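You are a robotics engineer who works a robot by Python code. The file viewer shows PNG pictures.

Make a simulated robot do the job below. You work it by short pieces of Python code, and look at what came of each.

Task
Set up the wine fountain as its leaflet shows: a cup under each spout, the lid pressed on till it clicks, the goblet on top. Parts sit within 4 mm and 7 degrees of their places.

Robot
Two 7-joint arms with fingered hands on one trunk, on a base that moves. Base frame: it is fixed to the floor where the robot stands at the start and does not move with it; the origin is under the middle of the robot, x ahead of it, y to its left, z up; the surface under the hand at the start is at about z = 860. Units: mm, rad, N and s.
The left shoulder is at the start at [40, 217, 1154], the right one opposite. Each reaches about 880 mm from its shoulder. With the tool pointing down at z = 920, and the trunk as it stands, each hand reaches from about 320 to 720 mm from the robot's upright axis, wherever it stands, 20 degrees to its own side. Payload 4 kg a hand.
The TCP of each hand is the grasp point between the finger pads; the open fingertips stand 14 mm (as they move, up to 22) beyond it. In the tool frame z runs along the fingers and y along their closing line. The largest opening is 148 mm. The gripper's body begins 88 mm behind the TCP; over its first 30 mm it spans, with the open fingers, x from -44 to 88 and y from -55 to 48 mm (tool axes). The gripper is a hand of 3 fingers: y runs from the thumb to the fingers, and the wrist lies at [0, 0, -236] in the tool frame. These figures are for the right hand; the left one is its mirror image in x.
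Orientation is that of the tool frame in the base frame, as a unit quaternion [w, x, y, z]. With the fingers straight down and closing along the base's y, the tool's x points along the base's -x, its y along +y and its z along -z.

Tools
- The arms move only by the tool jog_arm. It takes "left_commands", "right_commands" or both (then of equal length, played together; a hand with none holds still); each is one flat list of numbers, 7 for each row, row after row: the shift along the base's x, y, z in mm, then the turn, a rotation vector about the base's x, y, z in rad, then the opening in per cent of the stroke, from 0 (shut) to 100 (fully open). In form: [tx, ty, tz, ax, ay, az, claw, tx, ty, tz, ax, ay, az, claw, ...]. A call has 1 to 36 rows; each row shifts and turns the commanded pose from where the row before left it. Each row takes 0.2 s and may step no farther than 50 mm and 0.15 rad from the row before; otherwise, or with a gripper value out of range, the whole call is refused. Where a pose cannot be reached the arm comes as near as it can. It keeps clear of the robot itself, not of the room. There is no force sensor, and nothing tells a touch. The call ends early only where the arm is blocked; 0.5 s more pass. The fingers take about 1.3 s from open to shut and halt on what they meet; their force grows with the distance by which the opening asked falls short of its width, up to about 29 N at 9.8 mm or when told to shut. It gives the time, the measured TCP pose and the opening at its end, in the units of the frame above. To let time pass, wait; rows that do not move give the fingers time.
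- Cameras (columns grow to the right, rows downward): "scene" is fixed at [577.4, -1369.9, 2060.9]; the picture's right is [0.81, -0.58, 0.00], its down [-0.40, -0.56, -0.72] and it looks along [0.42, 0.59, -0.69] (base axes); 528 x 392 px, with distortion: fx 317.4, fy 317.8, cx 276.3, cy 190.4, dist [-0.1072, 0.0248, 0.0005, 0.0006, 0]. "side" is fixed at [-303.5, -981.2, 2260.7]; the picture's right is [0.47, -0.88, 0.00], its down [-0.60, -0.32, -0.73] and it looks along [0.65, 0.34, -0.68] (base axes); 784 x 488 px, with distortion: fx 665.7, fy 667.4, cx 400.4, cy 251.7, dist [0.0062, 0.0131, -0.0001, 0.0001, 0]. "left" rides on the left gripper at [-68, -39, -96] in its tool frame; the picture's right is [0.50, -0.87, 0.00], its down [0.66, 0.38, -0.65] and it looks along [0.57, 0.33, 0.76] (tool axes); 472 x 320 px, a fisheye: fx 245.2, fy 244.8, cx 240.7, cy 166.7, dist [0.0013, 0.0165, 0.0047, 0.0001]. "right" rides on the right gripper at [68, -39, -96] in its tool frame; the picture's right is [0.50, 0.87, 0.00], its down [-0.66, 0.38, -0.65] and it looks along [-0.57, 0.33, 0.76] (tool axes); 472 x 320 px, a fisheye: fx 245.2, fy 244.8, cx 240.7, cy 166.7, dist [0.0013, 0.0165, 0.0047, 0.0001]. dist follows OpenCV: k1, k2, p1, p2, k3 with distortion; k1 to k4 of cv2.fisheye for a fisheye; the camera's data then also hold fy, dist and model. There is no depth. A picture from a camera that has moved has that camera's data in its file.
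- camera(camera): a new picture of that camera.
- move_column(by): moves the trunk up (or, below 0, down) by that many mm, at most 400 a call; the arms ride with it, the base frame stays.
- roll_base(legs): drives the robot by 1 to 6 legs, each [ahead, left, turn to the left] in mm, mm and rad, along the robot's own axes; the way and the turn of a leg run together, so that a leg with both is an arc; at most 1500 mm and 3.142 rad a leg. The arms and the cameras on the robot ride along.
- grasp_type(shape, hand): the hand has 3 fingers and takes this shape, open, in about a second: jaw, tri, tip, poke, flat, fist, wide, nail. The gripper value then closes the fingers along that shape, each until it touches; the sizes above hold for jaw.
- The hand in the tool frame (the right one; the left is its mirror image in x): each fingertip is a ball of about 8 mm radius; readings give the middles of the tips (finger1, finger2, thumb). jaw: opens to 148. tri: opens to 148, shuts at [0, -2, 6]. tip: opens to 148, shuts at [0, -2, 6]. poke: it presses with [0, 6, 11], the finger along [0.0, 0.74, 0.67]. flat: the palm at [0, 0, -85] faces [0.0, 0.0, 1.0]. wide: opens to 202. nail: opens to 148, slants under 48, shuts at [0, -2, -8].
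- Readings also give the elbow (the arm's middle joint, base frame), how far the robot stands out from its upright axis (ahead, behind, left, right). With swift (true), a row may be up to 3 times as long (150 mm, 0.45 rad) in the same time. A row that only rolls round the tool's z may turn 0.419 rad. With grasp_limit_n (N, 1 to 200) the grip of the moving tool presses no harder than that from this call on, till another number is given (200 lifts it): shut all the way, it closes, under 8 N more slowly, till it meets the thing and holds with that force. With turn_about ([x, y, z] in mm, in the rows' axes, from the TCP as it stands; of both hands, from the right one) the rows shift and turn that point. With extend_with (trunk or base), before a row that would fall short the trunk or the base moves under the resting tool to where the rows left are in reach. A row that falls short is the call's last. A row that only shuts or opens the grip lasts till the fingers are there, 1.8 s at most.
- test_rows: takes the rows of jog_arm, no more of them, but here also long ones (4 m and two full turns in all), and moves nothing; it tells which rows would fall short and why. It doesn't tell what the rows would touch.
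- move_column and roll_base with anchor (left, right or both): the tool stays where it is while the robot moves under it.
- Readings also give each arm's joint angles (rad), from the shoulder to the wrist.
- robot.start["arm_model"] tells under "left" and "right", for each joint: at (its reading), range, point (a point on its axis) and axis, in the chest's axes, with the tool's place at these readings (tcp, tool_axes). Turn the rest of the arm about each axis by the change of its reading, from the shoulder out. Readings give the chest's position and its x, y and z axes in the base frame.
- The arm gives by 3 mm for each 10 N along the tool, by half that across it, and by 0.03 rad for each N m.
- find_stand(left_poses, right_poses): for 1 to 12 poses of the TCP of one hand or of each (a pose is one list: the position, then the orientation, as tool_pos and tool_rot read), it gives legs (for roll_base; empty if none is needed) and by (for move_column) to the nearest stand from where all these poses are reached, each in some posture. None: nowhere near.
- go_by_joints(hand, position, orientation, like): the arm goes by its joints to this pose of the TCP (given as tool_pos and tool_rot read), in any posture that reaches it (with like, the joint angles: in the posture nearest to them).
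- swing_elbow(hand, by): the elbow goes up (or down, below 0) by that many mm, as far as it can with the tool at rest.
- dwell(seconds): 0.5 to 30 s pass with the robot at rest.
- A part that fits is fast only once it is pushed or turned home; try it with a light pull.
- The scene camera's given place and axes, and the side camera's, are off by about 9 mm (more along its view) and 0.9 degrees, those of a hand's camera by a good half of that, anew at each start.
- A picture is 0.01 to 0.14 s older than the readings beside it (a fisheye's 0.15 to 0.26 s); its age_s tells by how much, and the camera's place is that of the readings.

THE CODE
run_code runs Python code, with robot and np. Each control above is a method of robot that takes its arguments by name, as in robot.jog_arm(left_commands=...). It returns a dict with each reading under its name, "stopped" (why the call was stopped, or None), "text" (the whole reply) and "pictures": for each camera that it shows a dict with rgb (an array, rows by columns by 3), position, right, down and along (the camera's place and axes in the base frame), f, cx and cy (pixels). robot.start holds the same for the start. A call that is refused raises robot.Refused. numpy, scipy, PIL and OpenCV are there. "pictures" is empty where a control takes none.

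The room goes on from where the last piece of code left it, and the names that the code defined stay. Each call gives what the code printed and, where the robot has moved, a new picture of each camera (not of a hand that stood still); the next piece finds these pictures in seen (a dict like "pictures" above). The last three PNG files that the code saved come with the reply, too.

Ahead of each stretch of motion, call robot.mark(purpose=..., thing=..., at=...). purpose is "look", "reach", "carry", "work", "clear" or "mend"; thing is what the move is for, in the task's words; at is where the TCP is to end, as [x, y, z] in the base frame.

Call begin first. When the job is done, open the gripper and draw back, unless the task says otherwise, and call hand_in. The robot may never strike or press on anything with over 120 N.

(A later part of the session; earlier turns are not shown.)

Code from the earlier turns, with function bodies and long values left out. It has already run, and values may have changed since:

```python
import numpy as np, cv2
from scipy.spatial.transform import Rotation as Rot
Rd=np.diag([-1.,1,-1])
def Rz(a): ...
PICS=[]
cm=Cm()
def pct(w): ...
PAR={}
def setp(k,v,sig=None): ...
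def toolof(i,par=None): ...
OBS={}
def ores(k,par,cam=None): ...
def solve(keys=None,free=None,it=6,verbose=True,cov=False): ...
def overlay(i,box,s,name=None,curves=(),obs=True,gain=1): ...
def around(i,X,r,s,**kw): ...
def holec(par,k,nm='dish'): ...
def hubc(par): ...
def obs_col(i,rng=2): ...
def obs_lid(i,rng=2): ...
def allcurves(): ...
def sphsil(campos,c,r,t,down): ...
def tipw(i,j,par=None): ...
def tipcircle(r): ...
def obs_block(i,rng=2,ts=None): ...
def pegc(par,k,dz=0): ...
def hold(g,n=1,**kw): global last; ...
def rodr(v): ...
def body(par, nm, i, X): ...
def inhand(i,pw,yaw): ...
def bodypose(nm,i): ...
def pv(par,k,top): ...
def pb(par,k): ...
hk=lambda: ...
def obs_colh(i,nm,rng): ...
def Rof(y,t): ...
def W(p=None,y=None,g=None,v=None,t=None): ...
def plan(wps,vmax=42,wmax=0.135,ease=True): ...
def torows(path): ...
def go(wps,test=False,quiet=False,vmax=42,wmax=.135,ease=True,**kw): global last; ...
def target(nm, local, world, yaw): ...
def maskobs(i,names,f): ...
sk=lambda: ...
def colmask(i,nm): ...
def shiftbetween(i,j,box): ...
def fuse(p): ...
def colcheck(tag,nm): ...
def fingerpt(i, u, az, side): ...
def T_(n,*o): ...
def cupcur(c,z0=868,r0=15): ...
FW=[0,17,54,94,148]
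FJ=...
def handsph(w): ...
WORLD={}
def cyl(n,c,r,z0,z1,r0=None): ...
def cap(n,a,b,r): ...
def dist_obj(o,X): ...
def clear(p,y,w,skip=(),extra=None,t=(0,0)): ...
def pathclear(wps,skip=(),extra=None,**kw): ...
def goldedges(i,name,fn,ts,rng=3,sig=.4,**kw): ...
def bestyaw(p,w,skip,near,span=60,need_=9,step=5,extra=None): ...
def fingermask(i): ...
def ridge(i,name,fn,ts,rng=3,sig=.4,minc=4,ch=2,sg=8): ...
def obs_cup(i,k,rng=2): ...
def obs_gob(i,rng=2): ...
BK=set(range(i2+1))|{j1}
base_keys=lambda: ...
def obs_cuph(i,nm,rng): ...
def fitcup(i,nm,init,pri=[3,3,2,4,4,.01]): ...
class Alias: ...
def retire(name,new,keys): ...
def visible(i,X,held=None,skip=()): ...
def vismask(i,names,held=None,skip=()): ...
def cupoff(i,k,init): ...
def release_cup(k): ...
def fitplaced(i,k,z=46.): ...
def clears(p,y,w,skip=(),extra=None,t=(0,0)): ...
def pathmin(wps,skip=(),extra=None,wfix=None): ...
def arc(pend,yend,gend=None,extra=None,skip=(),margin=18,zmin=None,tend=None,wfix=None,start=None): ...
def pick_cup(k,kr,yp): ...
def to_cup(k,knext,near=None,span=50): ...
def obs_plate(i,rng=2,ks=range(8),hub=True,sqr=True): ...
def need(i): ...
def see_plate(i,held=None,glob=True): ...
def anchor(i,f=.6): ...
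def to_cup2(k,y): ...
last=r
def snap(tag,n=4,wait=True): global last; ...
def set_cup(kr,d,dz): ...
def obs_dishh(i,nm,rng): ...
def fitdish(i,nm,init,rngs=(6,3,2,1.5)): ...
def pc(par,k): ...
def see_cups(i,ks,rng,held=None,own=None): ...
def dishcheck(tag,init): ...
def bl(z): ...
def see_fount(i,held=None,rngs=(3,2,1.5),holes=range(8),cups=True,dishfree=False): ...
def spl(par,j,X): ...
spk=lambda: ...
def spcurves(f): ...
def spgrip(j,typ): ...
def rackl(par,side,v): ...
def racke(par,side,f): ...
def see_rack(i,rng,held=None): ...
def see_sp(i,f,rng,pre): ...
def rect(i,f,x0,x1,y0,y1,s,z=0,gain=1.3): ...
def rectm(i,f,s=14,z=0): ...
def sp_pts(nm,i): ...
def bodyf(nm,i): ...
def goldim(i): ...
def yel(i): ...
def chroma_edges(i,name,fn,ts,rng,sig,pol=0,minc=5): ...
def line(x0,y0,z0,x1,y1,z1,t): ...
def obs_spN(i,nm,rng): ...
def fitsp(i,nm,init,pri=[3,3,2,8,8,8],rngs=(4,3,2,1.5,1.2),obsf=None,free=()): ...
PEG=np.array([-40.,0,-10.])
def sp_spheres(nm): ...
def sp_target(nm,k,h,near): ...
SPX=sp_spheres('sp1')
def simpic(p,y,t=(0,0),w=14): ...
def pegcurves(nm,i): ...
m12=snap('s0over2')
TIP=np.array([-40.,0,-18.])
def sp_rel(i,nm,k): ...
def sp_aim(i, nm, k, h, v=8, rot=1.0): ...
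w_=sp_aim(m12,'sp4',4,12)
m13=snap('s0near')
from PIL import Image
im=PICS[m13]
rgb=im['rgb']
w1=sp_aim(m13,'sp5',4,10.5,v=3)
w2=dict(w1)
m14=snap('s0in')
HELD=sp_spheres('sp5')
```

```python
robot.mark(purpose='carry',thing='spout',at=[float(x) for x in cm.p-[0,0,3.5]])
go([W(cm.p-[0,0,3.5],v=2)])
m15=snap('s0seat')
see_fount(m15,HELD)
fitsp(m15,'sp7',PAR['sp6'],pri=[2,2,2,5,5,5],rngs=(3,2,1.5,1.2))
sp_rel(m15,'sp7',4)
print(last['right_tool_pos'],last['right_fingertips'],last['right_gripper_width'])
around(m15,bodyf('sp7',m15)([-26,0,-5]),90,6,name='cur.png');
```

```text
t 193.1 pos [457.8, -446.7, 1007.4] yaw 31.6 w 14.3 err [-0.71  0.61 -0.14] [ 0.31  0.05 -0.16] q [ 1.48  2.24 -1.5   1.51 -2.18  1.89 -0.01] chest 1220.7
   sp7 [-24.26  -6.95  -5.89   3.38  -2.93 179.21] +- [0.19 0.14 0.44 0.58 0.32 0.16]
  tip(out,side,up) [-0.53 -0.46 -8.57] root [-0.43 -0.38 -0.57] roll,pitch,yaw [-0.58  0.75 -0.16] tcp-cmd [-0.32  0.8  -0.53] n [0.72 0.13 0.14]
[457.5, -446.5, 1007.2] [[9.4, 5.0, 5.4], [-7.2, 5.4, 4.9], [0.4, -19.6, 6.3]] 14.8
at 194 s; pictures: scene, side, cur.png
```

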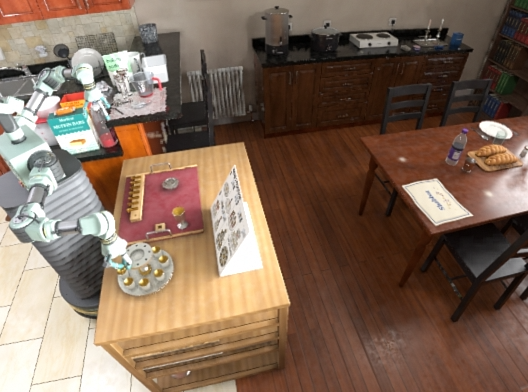

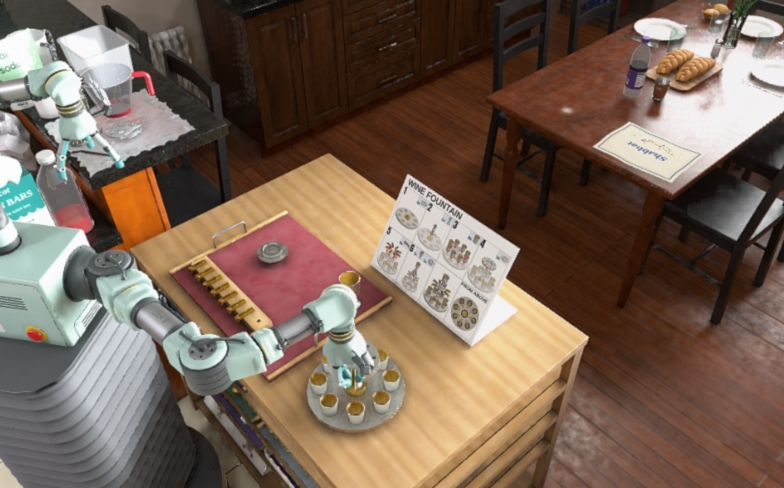

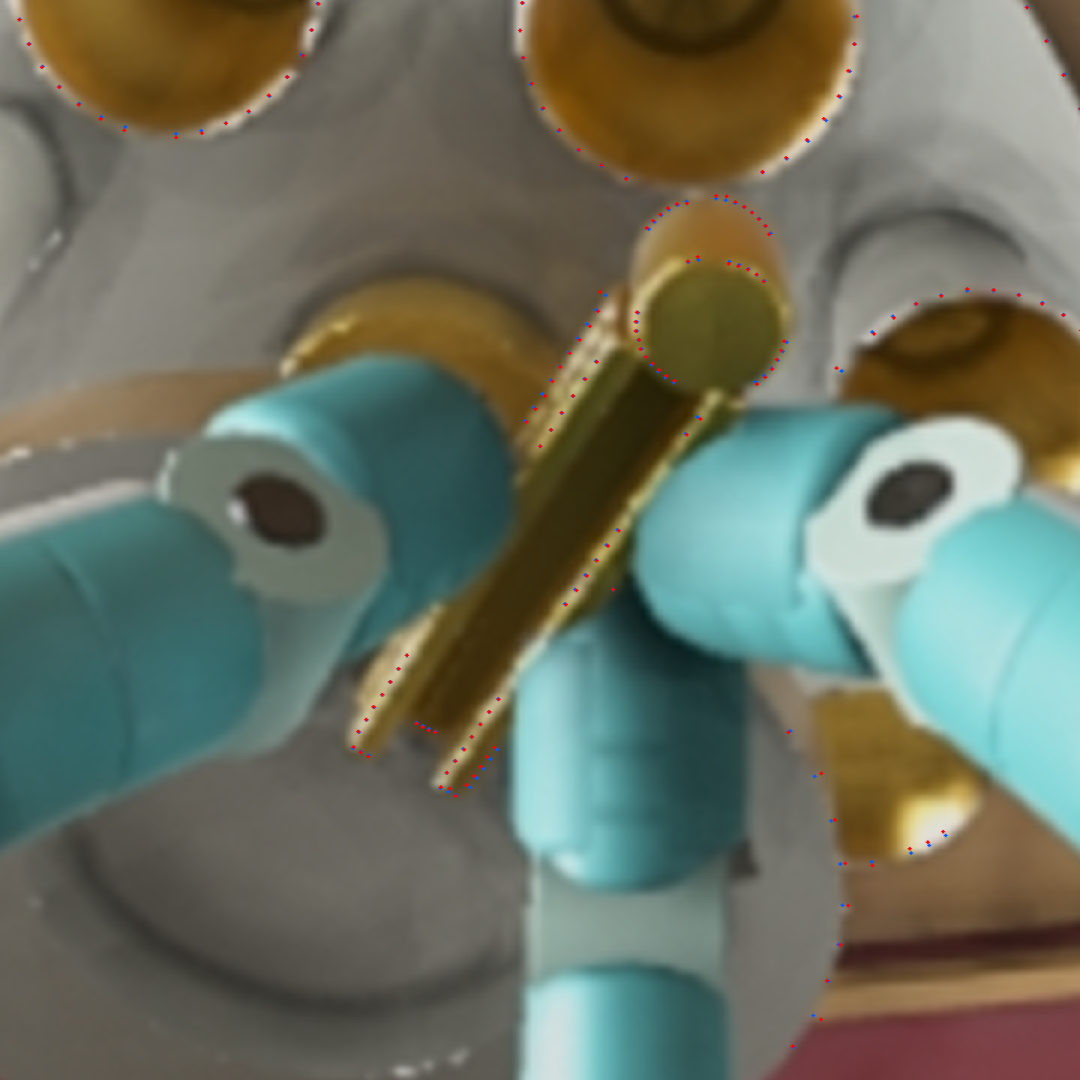

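```python
print(FW);print(np.round(FJ[:,0,:],1))
# fingertip positions relative to dish now
tp,tR=toolof(m15)
for t_ in last['right_fingertips']:
    X=tp+tR@np.array(t_);print(X, 'r',np.linalg.norm(X[:2]-PAR['dish'][:2]),'bottom over dish',X[2]-8-PAR['dish'][2])
```

```text
[0, 17, 54, 94, 148]
[[ 8.   6. ]
 [14.6  5. ]
 [35.   6. ]
 [55.   6. ]
 [82.   6. ]]
[ 447.53 -447.48 1001.74] r 75.9781099152536 bottom over dish 0.24853497436299676
[ 461.48 -438.47 1001.58] r 59.7915857124718 bottom over dish 0.09849019351997867
[ 468.03 -463.81 1001.7 ] r 66.78624966076677 bottom over dish 0.21331217695080795
at 194 s; pictures: none, as the robot has not moved
```

```python
robot.mark(purpose='clear',thing='spout',at=[float(x) for x in cm.p+[0,0,32]])
go([W(cm.p+[0,0,.6],g=pct(14),v=2),W(cm.p+[0,0,1],g=pct(26),v=2),W(cm.p+[0,0,1.5],g=pct(38),v=.3),W(cm.p+[0,0,32],g=pct(42),v=14)])
m16=snap('s0rel')
def sp_world(i,nm,k,rngs=(4,3,2,1.5,1.2),obsf=None):
    Rk=Rz(PAR['dish'][3]+45*k);noz=holec(PAR,k)-Rk@np.array(PEG,float)
    fitsp(i,nm,inhand(i,noz,PAR['dish'][3]+45*k),pri=[3,3,3,8,8,8],rngs=rngs,obsf=obsf);return sp_rel(i,nm,k)
def addsp(k):
    Rk=Rz(PAR['dish'][3]+45*k);h=holec(PAR,k);cap('k%d'%k,h+Rk@[-10,0,4.5],h+Rk@[40,0,4.5],6.5)
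addsp(4)
see_fount(m16,None)
sp_world(m16,'sq4',4)
around(m16,bodyf('sq4',m16)([-26,0,-5]),70,7,name='cur.png');
```

```text
t 196.3 pos [456.9, -446.4, 1038.5] yaw 31.6 w 40.8 err [-1.61  0.91 -1.04] [ 0.39  0.2  -0.17] q [ 1.42  2.24 -1.41  1.5  -2.18  1.96 -0.05] chest 1221.8
   sq4 [-23.03  -3.95 -37.48   0.52  -5.22 178.26] +- [0.21 0.17 0.61 0.58 0.47 0.18]
  tip(out,side,up) [-0.45  0.23 -7.75] root [-0.   -0.09  0.23] roll,pitch,yaw [ 2.19  3.25 -0.89] tcp-cmd [-0.72 -0.29 -1.71] n [ 0.7  -0.35 -0.93]
at 197 s; pictures: scene, right, side, cur.png
```

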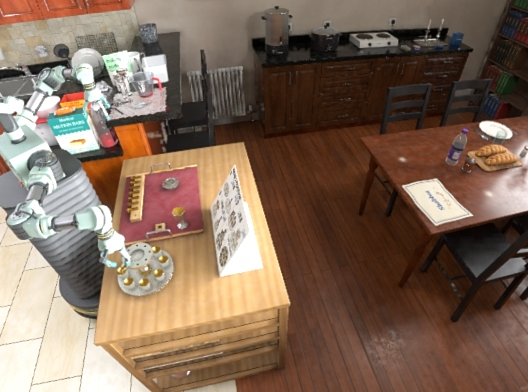

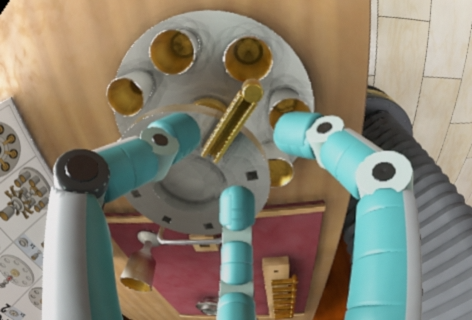

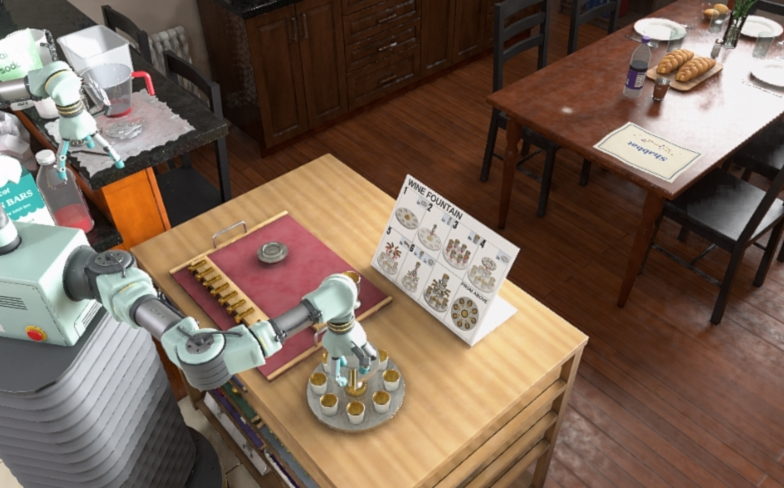

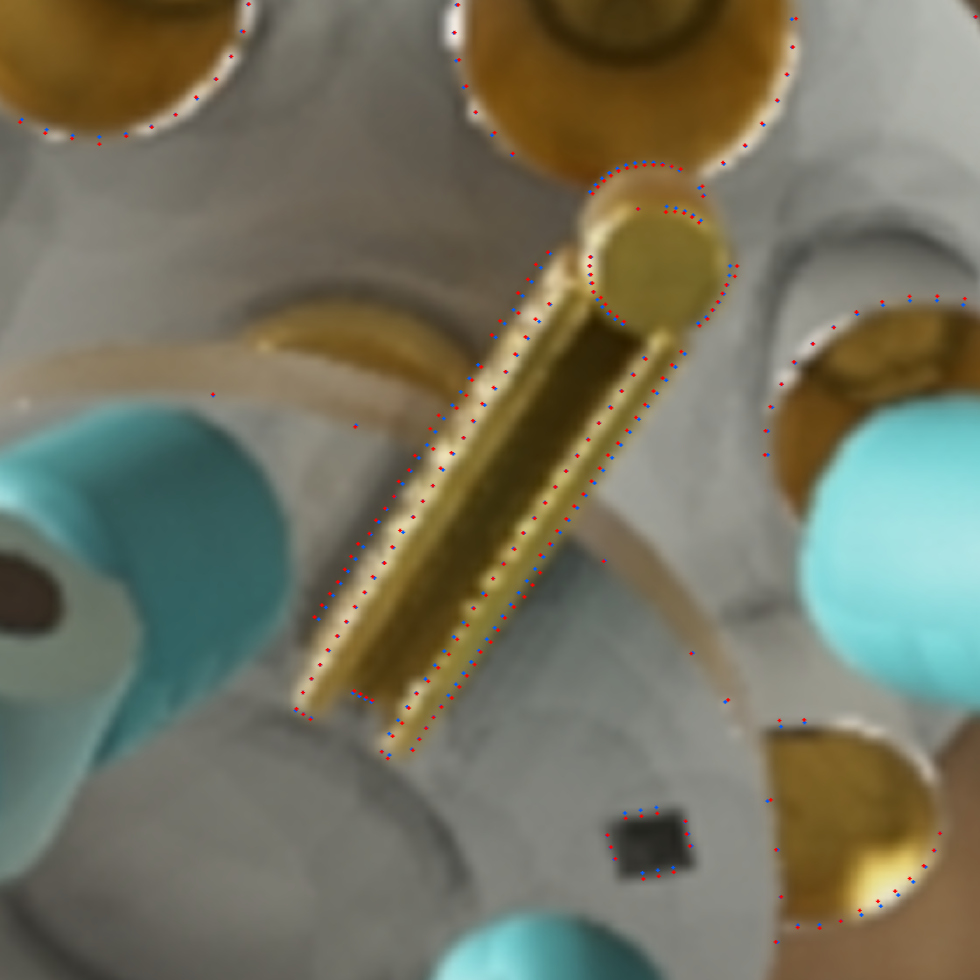

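```python
GY=-7.3
print([ (np.round(j['range'],2)) for j in robot.start['arm_model']['right']['joints']] if 'joints' in robot.start['arm_model']['right'] else robot.start['arm_model']['right'])
def testpath(wps):
    # long rows straight between waypoints
    rows=[];p=cm.p.copy();y=cm.yaw;R=cm.R.copy()
    for (q,yy) in wps:
        n=max(1,int(np.ceil(abs(yy-y)/60)))
        for s in range(n):
            rows+=[*((np.array(q)-p)/n),0,0,np.radians((yy-y)/n),20]
        p=np.array(q,float);y=yy
    t=robot.test_rows(right_commands=[float(x) for x in rows]);return t['text']
def kgrip(k,typ,z=1008):
    phi=PAR['dish'][3]+45*k;Rk=Rz(phi);g=holec(PAR,k)+Rk@[14,0,0];y=phi-180 if typ=='N' else phi
    g=g-Rz(y)@[0,GY,0];g[2]=z;return g,y
for j in (1,5,6,7):
    g,y=spgrip(j,'N');g[2]=904.5
    print(j,g,y,testpath([(g+[0,0,130],y),(g,y)]))
g1,y1=spgrip(4,'N');g1[2]=1040
for k,dy in ((1,0),(0,0),(0,360),(7,0)):
    g,y=kgrip(k,'N');print('k',k,g,y+dy,testpath([(g1,y1),(g+[0,0,30],y+dy),(g,y+dy)]))
```

```text
{'at': [2.03017, 0.82292, -1.49959, 1.84115, -2.04465, 2.37888, 1.76889], 'range': [[-1.15192, 2.96706], [-0.40143, 2.56563], [-2.56563, 2.56563], [0.03491, 2.51327], [-2.86234, 2.86234], [-2.86234, 2.86234], [-3.00197, 3.00197]], 'point': [[34.6, -145.6, 1.1], [34.6, -215.7, 1.1], [101.2, -296.0, 34.6], [275.4, -463.0, 124.3], [336.8, -403.2, 162.5], [419.4, -242.7, 218.1], [419.9, -242.8, 163.1]], 'axis': [[0.0, -1.0, 0.0007], [0.4477, -0.0006, -0.8942], [0.6082, -0.7329, 0.305], [-0.4931, -0.0477, 0.8686], [0.4371, 0.8497, 0.2948], [-0.1661, 0.8484, -0.5026], [0.0088, -0.0011, -1.0]], 'slides': [False, False, False, False, False, False, False], 'tcp': [421.5, -243.0, -17.5], 'tool_axes': [[-1.0, -0.0001, -0.0088], [-0.0001, 1.0, -0.0011], [0.0088, -0.0011, -1.0]]}
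1 [581.85 -27.36 904.5 ] -20.52411532768042 every row is in reach
right fingertips at the last pose, as now bent (base frame): [[562.0, -5.0, 898.0], [609.0, -22.0, 896.0], [571.0, -54.0, 899.0]]
5 [640.88 134.05 904.5 ] -20.599999999999994 every row is in reach
right fingertips at the last pose, as now bent (base frame): [[621.0, 157.0, 898.0], [668.0, 139.0, 896.0], [630.0, 108.0, 899.0]]
6 [656.29 173.99 904.5 ] -20.599999999999994 every row is in reach
right fingertips at the last pose, as now bent (base frame): [[637.0, 197.0, 898.0], [683.0, 179.0, 896.0], [645.0, 148.0, 899.0]]
7 [671.6  214.55 904.5 ] -20.584919600687527 every row is in reach
right fingertips at the last pose, as now bent (base frame): [[652.0, 237.0, 898.0], [699.0, 220.0, 896.0], [660.0, 188.0, 899.0]]
k 1 [ 541.06 -359.61 1008.  ] -104.19247950774005 every row is in reach
right fingertips at the last pose, as now bent (base frame): [[560.0, -338.0, 1001.0], [547.0, -386.0, 1000.0], [512.0, -351.0, 1003.0]]
k 0 [ 576.98 -393.34 1008.  ] -149.19247950774005 every row is in reach
right fingertips at the last pose, as now bent (base frame): [[605.0, -391.0, 1001.0], [562.0, -417.0, 999.0], [562.0, -367.0, 1003.0]]
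k 0 [ 576.98 -393.34 1008.  ] 210.80752049225995 every row is in reach
right fingertips at the last pose, as now bent (base frame): [[605.0, -391.0, 1001.0], [562.0, -417.0, 1000.0], [562.0, -367.0, 1003.0]]
k 7 [ 578.52 -442.6  1008.  ] 165.80752049225998 every row is in reach
right fingertips at the last pose, as now bent (base frame): [[599.0, -461.0, 1001.0], [551.0, -448.0, 1000.0], [585.0, -413.0, 1003.0]]
at 197 s; pictures: scene, side
```

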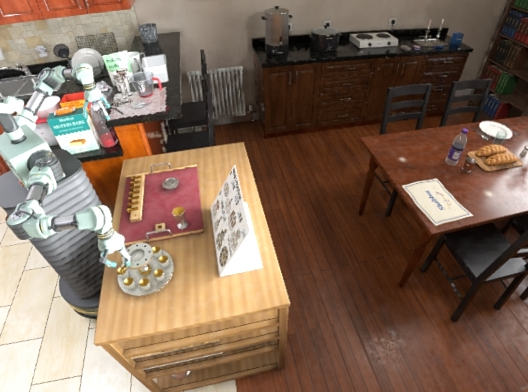

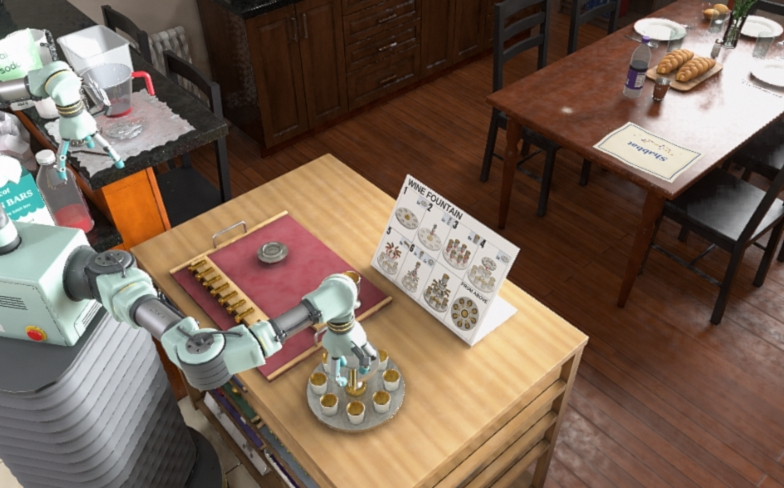

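```python
DES=np.array([-25.2,-7.3,-5.4])
def sp_reach(j,w=40,zh=936):
    g,y=spgrip(j,'N');y+=.4
    hov=np.r_[g[:2],zh];low=np.r_[g[:2],908.5]
    wp,cl=arc(hov,y,pct(w),tend=(0,0),margin=16);print('clear',cl,[np.round(x['p']) for x in wp], 'low',clear(low,y,w,skip=[n for n in WORLD if n.startswith('rack')]))
    robot.mark(purpose='reach',thing='spout',at=[float(x) for x in np.r_[g[:2],904.5]])
    go(wp+[W(low,v=12)])
    return snap('s%dpre'%j)
def sp_at_rack(i,j,nm):
    init=inhand(i,spl(PAR,j,[0,0,0])[0],PAR['s%d'%j][2]);init[5]%=360;print('   expected',init)
    b=fitsp(i,nm,init,pri=[2,2,.7,.35,.35,1.5],rngs=(4,3,2,1.5,1.2))
    ya=b[1]-b[0]*np.tan(np.radians(b[5]-180));d=np.array([b[0]-DES[0],ya-DES[1],b[2]-DES[2]])
    print('   axis y %.2f'%ya,'move (hand frame)',d,'tcp-cmd',toolof(i)[0]-cm.p,'tcp z',toolof(i)[0][2]);return d,b[5]-179.5
m17=sp_reach(1)
d,dy=sp_at_rack(m17,1,'sr1')
around(m17,bodyf('sr1',m17)([-26,0,-5]),90,6,name='cur.png');
```

```text
clear (np.float64(21.3), 'k4') [array([ 538., -176., 1040.]), array([582., -27., 936.])] low (6.377116409321317, 's1')
t 200.4 pos [581.8, -26.9, 906.9] yaw -20.1 w 39.1 err [-0.05  0.46 -1.6 ] [ 0.    0.   -0.02] q [ 1.81  1.53 -2.17  2.45 -2.32  1.59  2.7 ] chest 1224.0
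   expected [-25.58  -7.28  -8.44  -0.1    0.04 179.62]
   sr1 [-25.02  -6.51  -9.06  -0.11   0.04 179.93] +- [0.14 0.1  0.31 0.28 0.21 0.12]
   axis y -6.54 move (hand frame) [ 0.18  0.76 -3.66] tcp-cmd [-0.4   0.3  -0.96] tcp z 907.5448997050665
at 201 s; pictures: scene, right, side, cur.png
```

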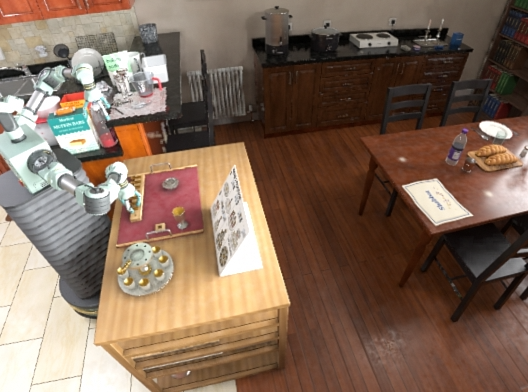

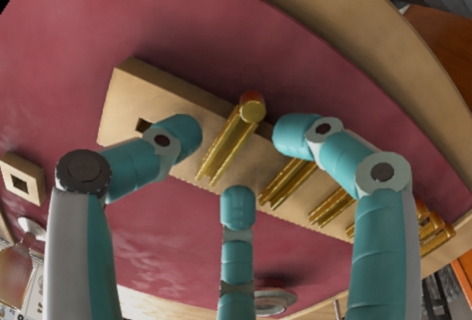

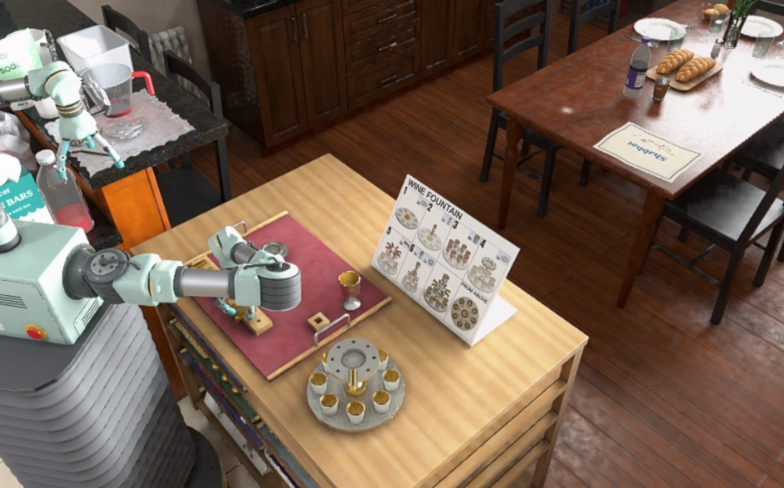

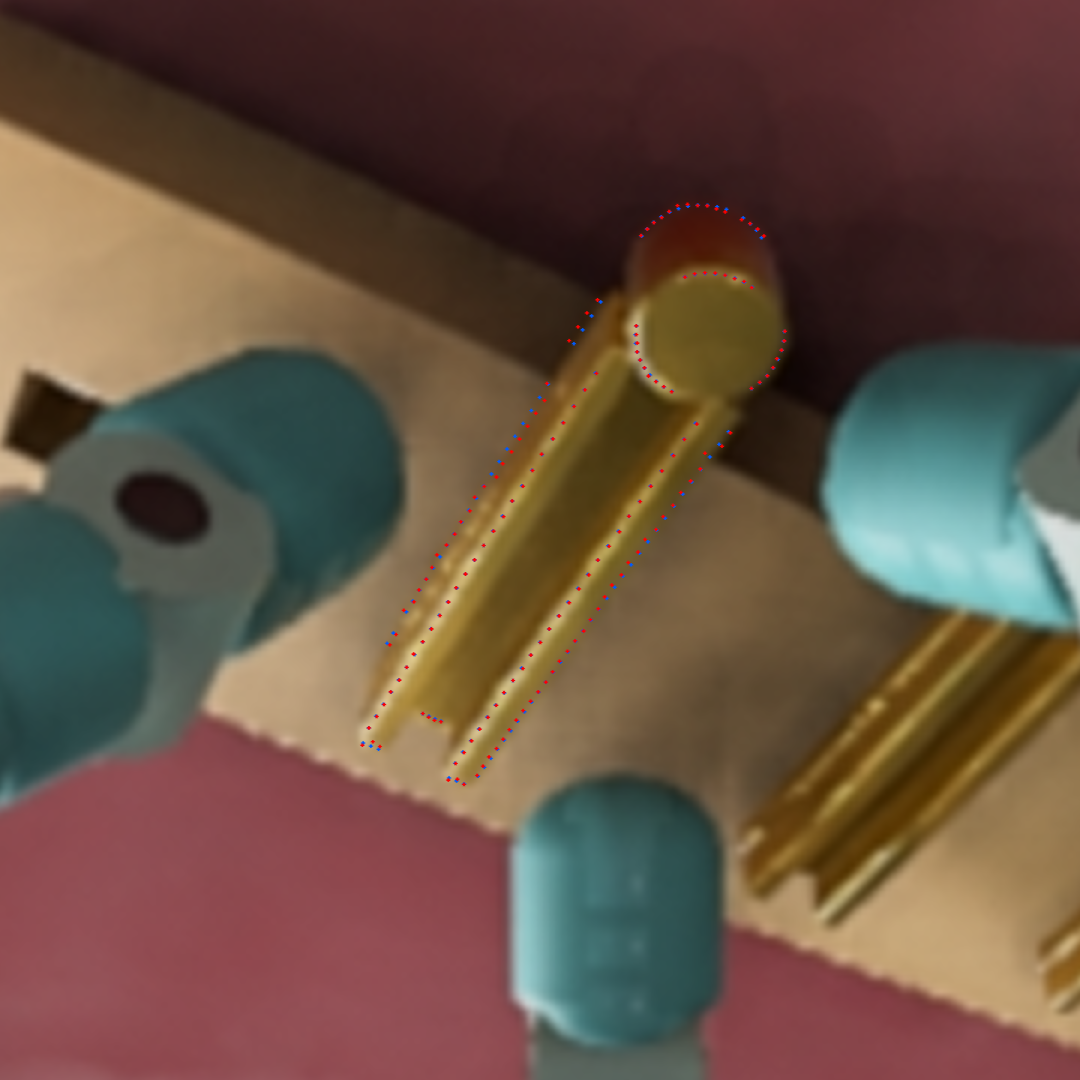

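```python
def sp_grip(j,d,dy,dzf=.35):
    robot.mark(purpose='reach',thing='spout',at=[float(x) for x in cm.p+Rz(cm.yaw)@d])
    go([W(cm.p+Rz(cm.yaw)@(d+[0,0,dzf]),cm.yaw+dy,g=pct(26),v=1.5)],grasp_limit_n=6)
    r=hold(0,n=2,grasp_limit_n=6)
    i=snap('s%dgrip'%j)
    b=fitsp(i,'sg%d'%j,[DES[0],DES[1],DES[2],0,0,179.5],pri=[2,2,1.,6,3,3],rngs=(3,2,1.5,1.2));print('   tcp z',toolof(i)[0][2],'tcp-cmd',toolof(i)[0]-cm.p)
    return i
m18=sp_grip(1,d,dy)
around(m18,bodyf('sg1',m18)([-26,0,-5]),90,6,name='cur.png');
```

```text
t 202.2 pos [580.5, -26.4, 904.2] yaw -19.7 w 30.7 err [-1.79  0.31 -0.99] [ 0.09 -0.13 -0.45] q [ 1.8   1.52 -2.18  2.45 -2.33  1.57  2.71] chest 1224.0
t 203.0 stop None pos [580.3, -26.7, 904.4] yaw,ty,tx [-20.28   0.    -0.  ] w 23.4 q [1.801, 1.524, -2.176, 2.447, -2.327, 1.576, 2.712] chest [219.8, 256.7, 1224.1]
   tips [[10.4, 6.2, 3.0], [-9.9, 6.7, 2.2], [0.1, -16.7, 5.0]] (array([ 0.02, -2.9 ]), np.float64(13.802696929044401), np.float64(3.4))
   sg1 [-25.45  -5.24  -5.14  -2.48   0.51 179.22] +- [0.19 0.28 0.54 1.23 0.4  0.35]
   tcp z 904.5617469273338 tcp-cmd [-1.42 -0.02 -0.63]
at 204 s; pictures: scene, right, side, cur.png
```

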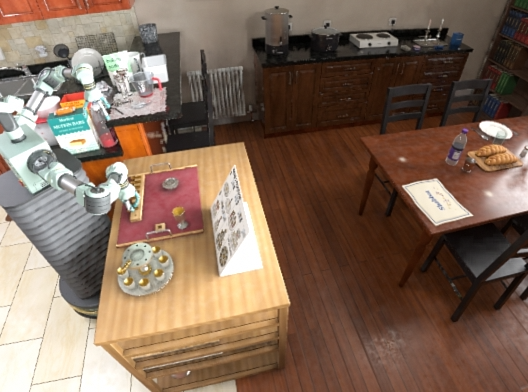

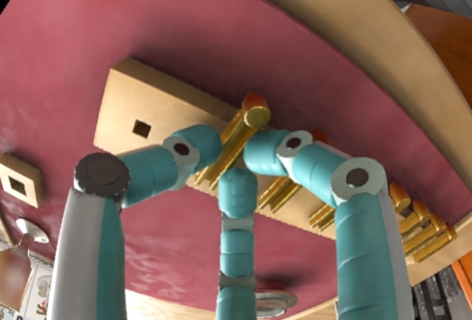

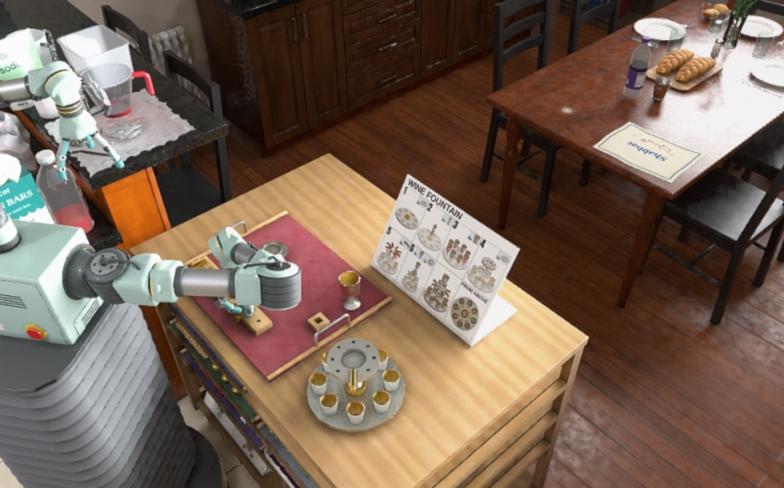

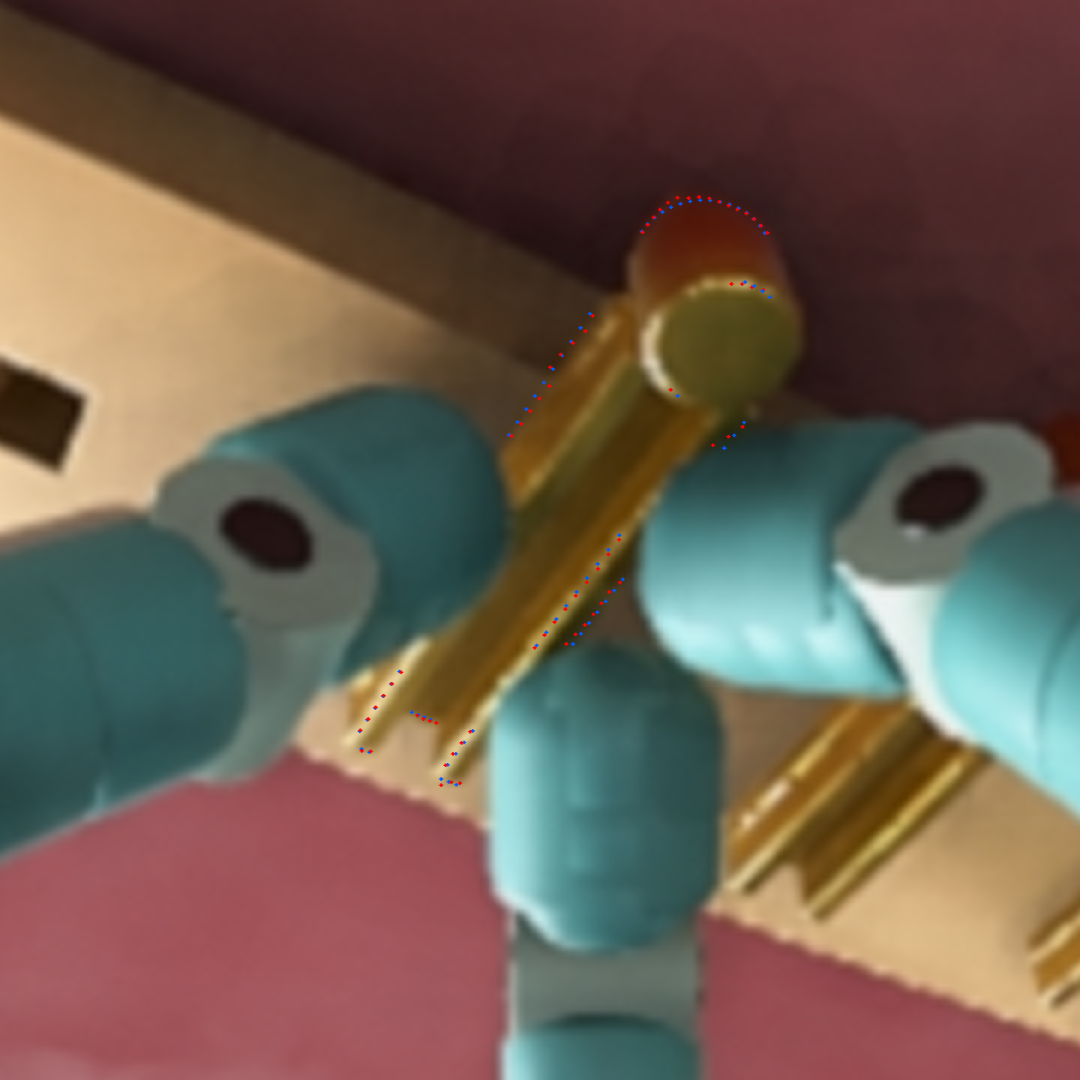

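```python
print(last['right_gripper_width'],last['right_fingertips'],PICS[m18]['w'],PICS[m18]['tips'])
def fit_multi(i,nm,base,rolls=(-12,-6,0,6,12),pri=[2,2,1.2,8,4,3],rngs=(3,2,1.5,1.2)):
    best=None
    for ro in rolls:
        init=np.array(base,float);init[3]+=ro;init[1]-=np.radians(ro)*10
        setp(nm,init,pri)
        for rng in rngs:
            obs_spN(i,nm,rng);ks=[k for k in hk() if k[0]==i];solve(ks,[nm],verbose=False)
        r=np.concatenate([ores(k,PAR) for k in ks]);sc=np.exp(-r**2/2).sum()
        if best is None or sc>best[0]: best=(sc,PAR[nm].copy(),len(r))
        print('     roll0',ro,'score %.0f/%d'%(sc,len(r)),PAR[nm])
    return fitsp(i,nm,best[1],pri=pri,rngs=(1.5,1.2))
fit_multi(m18,'sg1',[DES[0],DES[1],DES[2],0,0,179.5])
around(m18,bodyf('sg1',m18)([-26,0,-5]),90,6,name='cur.png');
for ii in range(60,76):
    p=PICS[ii]
    if p['cam']=='right': print(ii,p['tag'],p['w'],p['tips'],np.round(p['tp'][2],1))
```

```text
23.0 [[10.2, 7.7, 2.2], [-9.9, 6.7, 2.2], [0.1, -16.7, 5.0]] 23.0 [[ 10.2   7.7   2.2]
 [ -9.9   6.7   2.2]
 [  0.1 -16.7   5. ]]
     roll0 -12 score 85/99 [-25.45  -4.5   -5.27  -6.45   0.41 178.13]
     roll0 -6 score 85/99 [-25.46  -4.51  -5.24  -6.42   0.41 178.14]
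     roll0 0 score 49/64 [-25.42  -5.66  -5.37  -0.09   0.26 179.8 ]
     roll0 6 score 39/49 [-25.93  -8.56  -3.76  12.21   0.83 178.08]
     roll0 12 score 37/48 [-25.88  -8.51  -3.96  12.56   0.85 178.15]
   sg1 [-25.46  -4.51  -5.25  -6.45   0.41 178.14] +- [0.17 0.14 0.41 0.6  0.27 0.18]
60 s0hov 44.3 [[ 26.1  15.8   5.7]
 [-25.7  14.5   5.4]
 [  0.2 -29.3   5.8]] 928.2
61 s0pre 44.5 [[ 26.1  15.8   5.7]
 [-25.   15.8   5.1]
 [  0.2 -29.3   5.8]] 902.2
62 s0grip 28.1 [[ 18.5   9.4   7.9]
 [-12.6   6.3   5.9]
 [  0.2 -28.1   6. ]] 902.9
63 s0pre2 39.4 [[ 24.3  13.6   5.7]
 [-23.8  13.6   5.8]
 [  0.2 -28.1   6. ]] 903.1
64 s0grip2 17.1 [[  6.9   4.3   4.7]
 [ -7.1   5.5   5.3]
 [  0.4 -21.2   4.3]] 903.2
65 s0level 16.6 [[  6.9   4.3   4.7]
 [ -6.6   3.7   6. ]
 [  0.4 -21.2   4.3]] 903.0
66 s0pre3 34.2 [[ 22.4  12.9   5.6]
 [-20.9  12.1   6.1]
 [ -0.3 -23.    5. ]] 903.0
67 s0grip3 14.3 [[ 12.2   6.8   6.8]
 [ -7.    5.8   4.1]
 [  0.4 -18.2   6. ]] 903.5
68 s0lift 14.2 [[  8.1   5.1   5.2]
 [ -7.7   4.6   4.3]
 [  0.4 -19.6   6.3]] 933.1
69 s0up 14.2 [[  8.1   5.1   5.2]
 [ -7.7   4.6   4.3]
 [  0.4 -19.6   6.3]] 986.3
70 s0over 14.3 [[  8.    5.    5.1]
 [ -7.2   5.4   4.9]
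 [  0.4 -19.6   6.3]] 1025.4
71 s0over2 14.3 [[  8.    5.    5.1]
 [ -7.2   5.4   4.9]
 [  0.4 -19.6   6.3]] 1025.6
72 s0near 14.3 [[  8.    5.    5.1]
 [ -7.2   5.4   4.9]
 [  0.4 -19.6   6.3]] 1018.8
73 s0in 14.3 [[  8.    5.    5.1]
 [ -7.2   5.4   4.9]
 [  0.4 -19.6   6.3]] 1009.8
74 s0seat 14.8 [[  9.4   5.    5.4]
 [ -7.2   5.4   4.9]
 [  0.4 -19.6   6.3]] 1006.9
75 s0rel 40.6 [[ 24.9  13.9   6. ]
 [-25.2  13.8   5.6]
 [  0.1 -29.3   5.3]] 1038.8
at 204 s; pictures: cur.png
```

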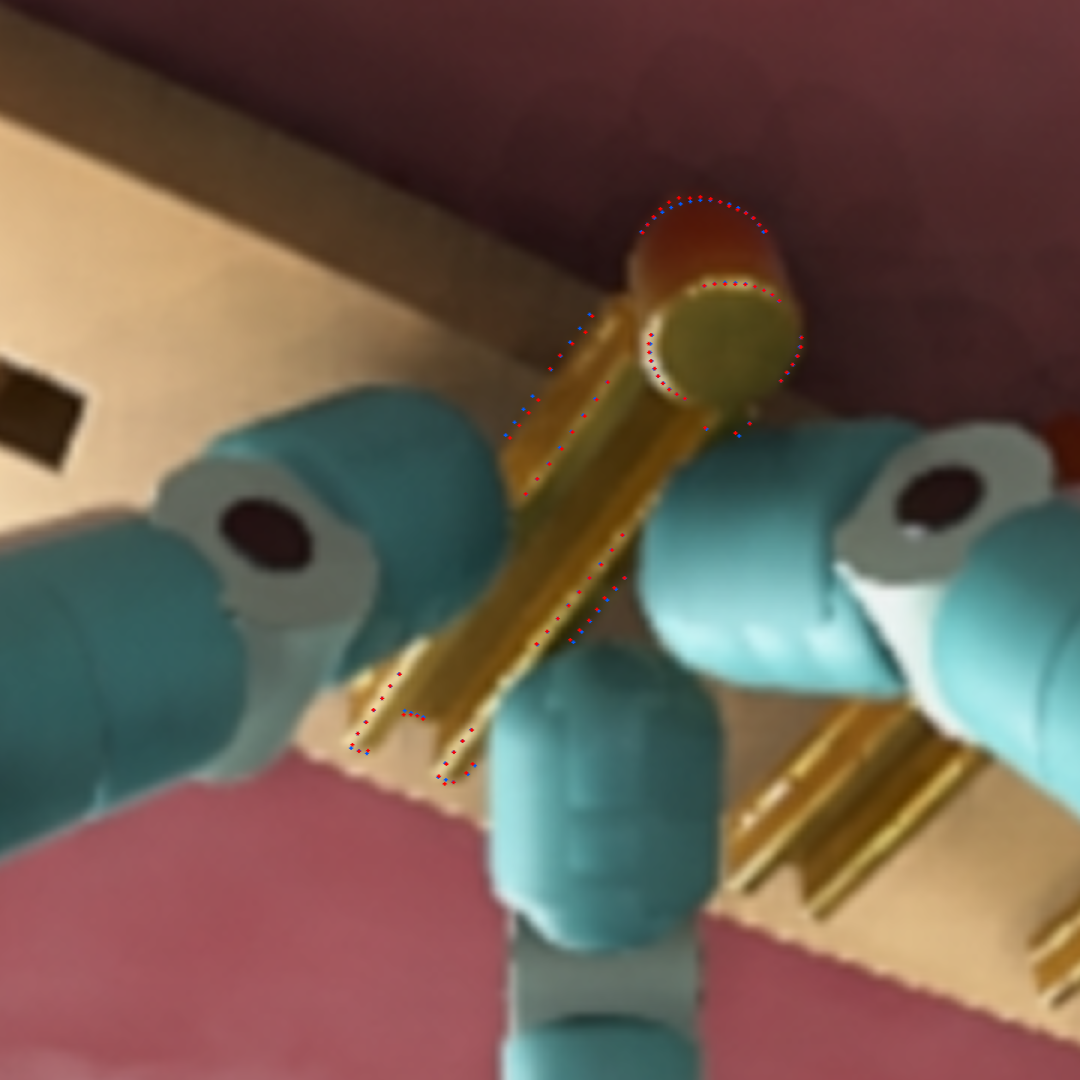

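```python
robot.mark(purpose='carry',thing='spout',at=[float(x) for x in cm.p+[0,0,30]])
go([W(cm.p+[0,0,12],v=3),W(cm.p+[0,0,30],v=9)])
m19=snap('s1lift')
print(PICS[m19]['w'],PICS[m19]['tips'])
fit_multi(m19,'sg1',[DES[0],-6.5,DES[2],0,0,179.5])
around(m19,bodyf('sg1',m19)([-26,0,-5]),90,6,name='cur.png');
```

```text
t 205.7 pos [582.2, -26.5, 935.0] yaw -19.7 w 0.0 err [-0.09  0.21 -0.19] [ 0.09 -0.13 -0.45] q [ 1.86  1.55 -2.1   2.47 -2.28  1.7   2.64] chest 1224.0
0.0 [[ 5.4  3.6  5.5]
 [-5.7  4.5  7.7]
 [ 0.1 -5.6  6.3]]
     roll0 -12 score 12/15 [-25.85  -3.11  -5.03 -25.26   4.55 180.93]
     roll0 -6 score 20/27 [-24.61  -5.9   -5.18  -8.02   2.37 178.48]
     roll0 0 score 20/27 [-24.53  -5.84  -5.27  -7.71   2.35 178.46]
     roll0 6 score 19/24 [-25.06  -6.88  -5.05  -1.97  -1.27 177.75]
     roll0 12 score 24/30 [-26.61 -10.14  -5.83  13.66  -5.03 180.76]
   sg1 [-26.59 -10.66  -5.86  15.34  -6.06 181.24] +- [0.37 0.34 1.   0.95 0.95 0.26]
at 206 s; pictures: scene, right, side, cur.png
```

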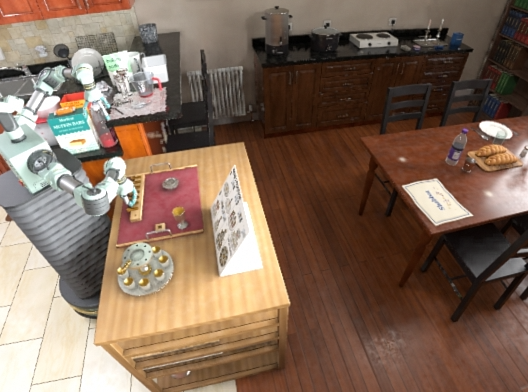

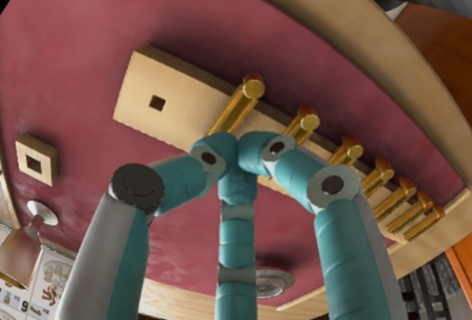

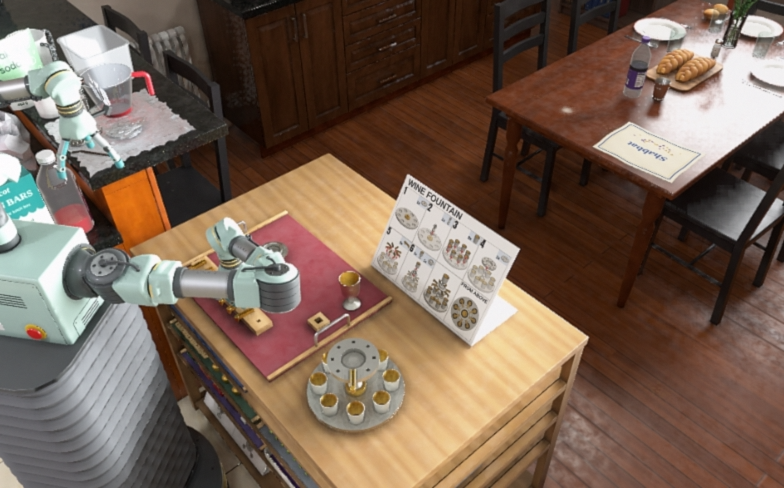

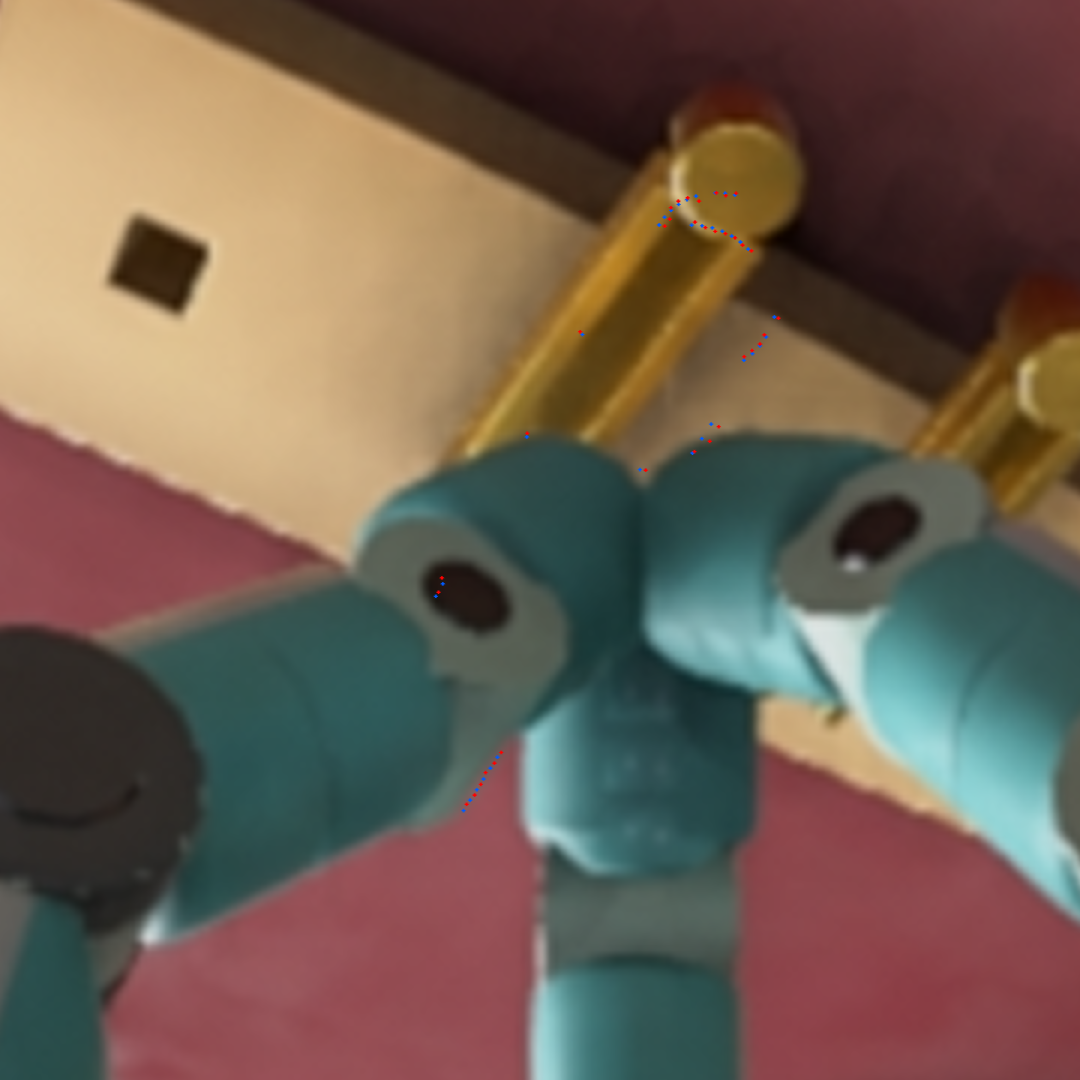

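```python
for k_ in [k for k in OBS if k[0]==m19]: del OBS[k_]
DES=np.array([-25.2,-7.3,-4.8])
low=cm.p-[0,0,28]
robot.mark(purpose='mend',thing='spout',at=[float(x) for x in low])
go([W(cm.p-[0,0,8],g=pct(38),v=4),W(low,v=8)])
m20=snap('s1pre2')
d,dy=sp_at_rack(m20,1,'sr1')
print(PICS[m20]['w'],PICS[m20]['tips'])
around(m20,bodyf('sr1',m20)([-26,0,-5]),90,6,name='cur.png');
```

```text
t 207.9 pos [581.9, -26.8, 905.9] yaw -19.7 w 38.5 err [-0.39 -0.09 -1.29] [ 0.09 -0.13 -0.45] q [ 1.78  1.53 -2.15  2.45 -2.33  1.59  2.71] chest 1224.0
   expected [-25.5   -7.16  -6.83  -0.05  -0.01 179.65]
   sr1 [-25.61  -4.65  -7.39   0.08   0.09 176.91] +- [0.13 0.11 0.3  0.28 0.21 0.12]
   axis y -6.03 move (hand frame) [-0.41  1.27 -2.59] tcp-cmd [-0.94 -0.46 -1.29] tcp z 905.8958115709365
38.5 [[ 22.5  14.8   5.8]
 [-23.3  12.6   5.8]
 [  0.  -26.7   6.7]]
at 208 s; pictures: scene, right, side, cur.png
```

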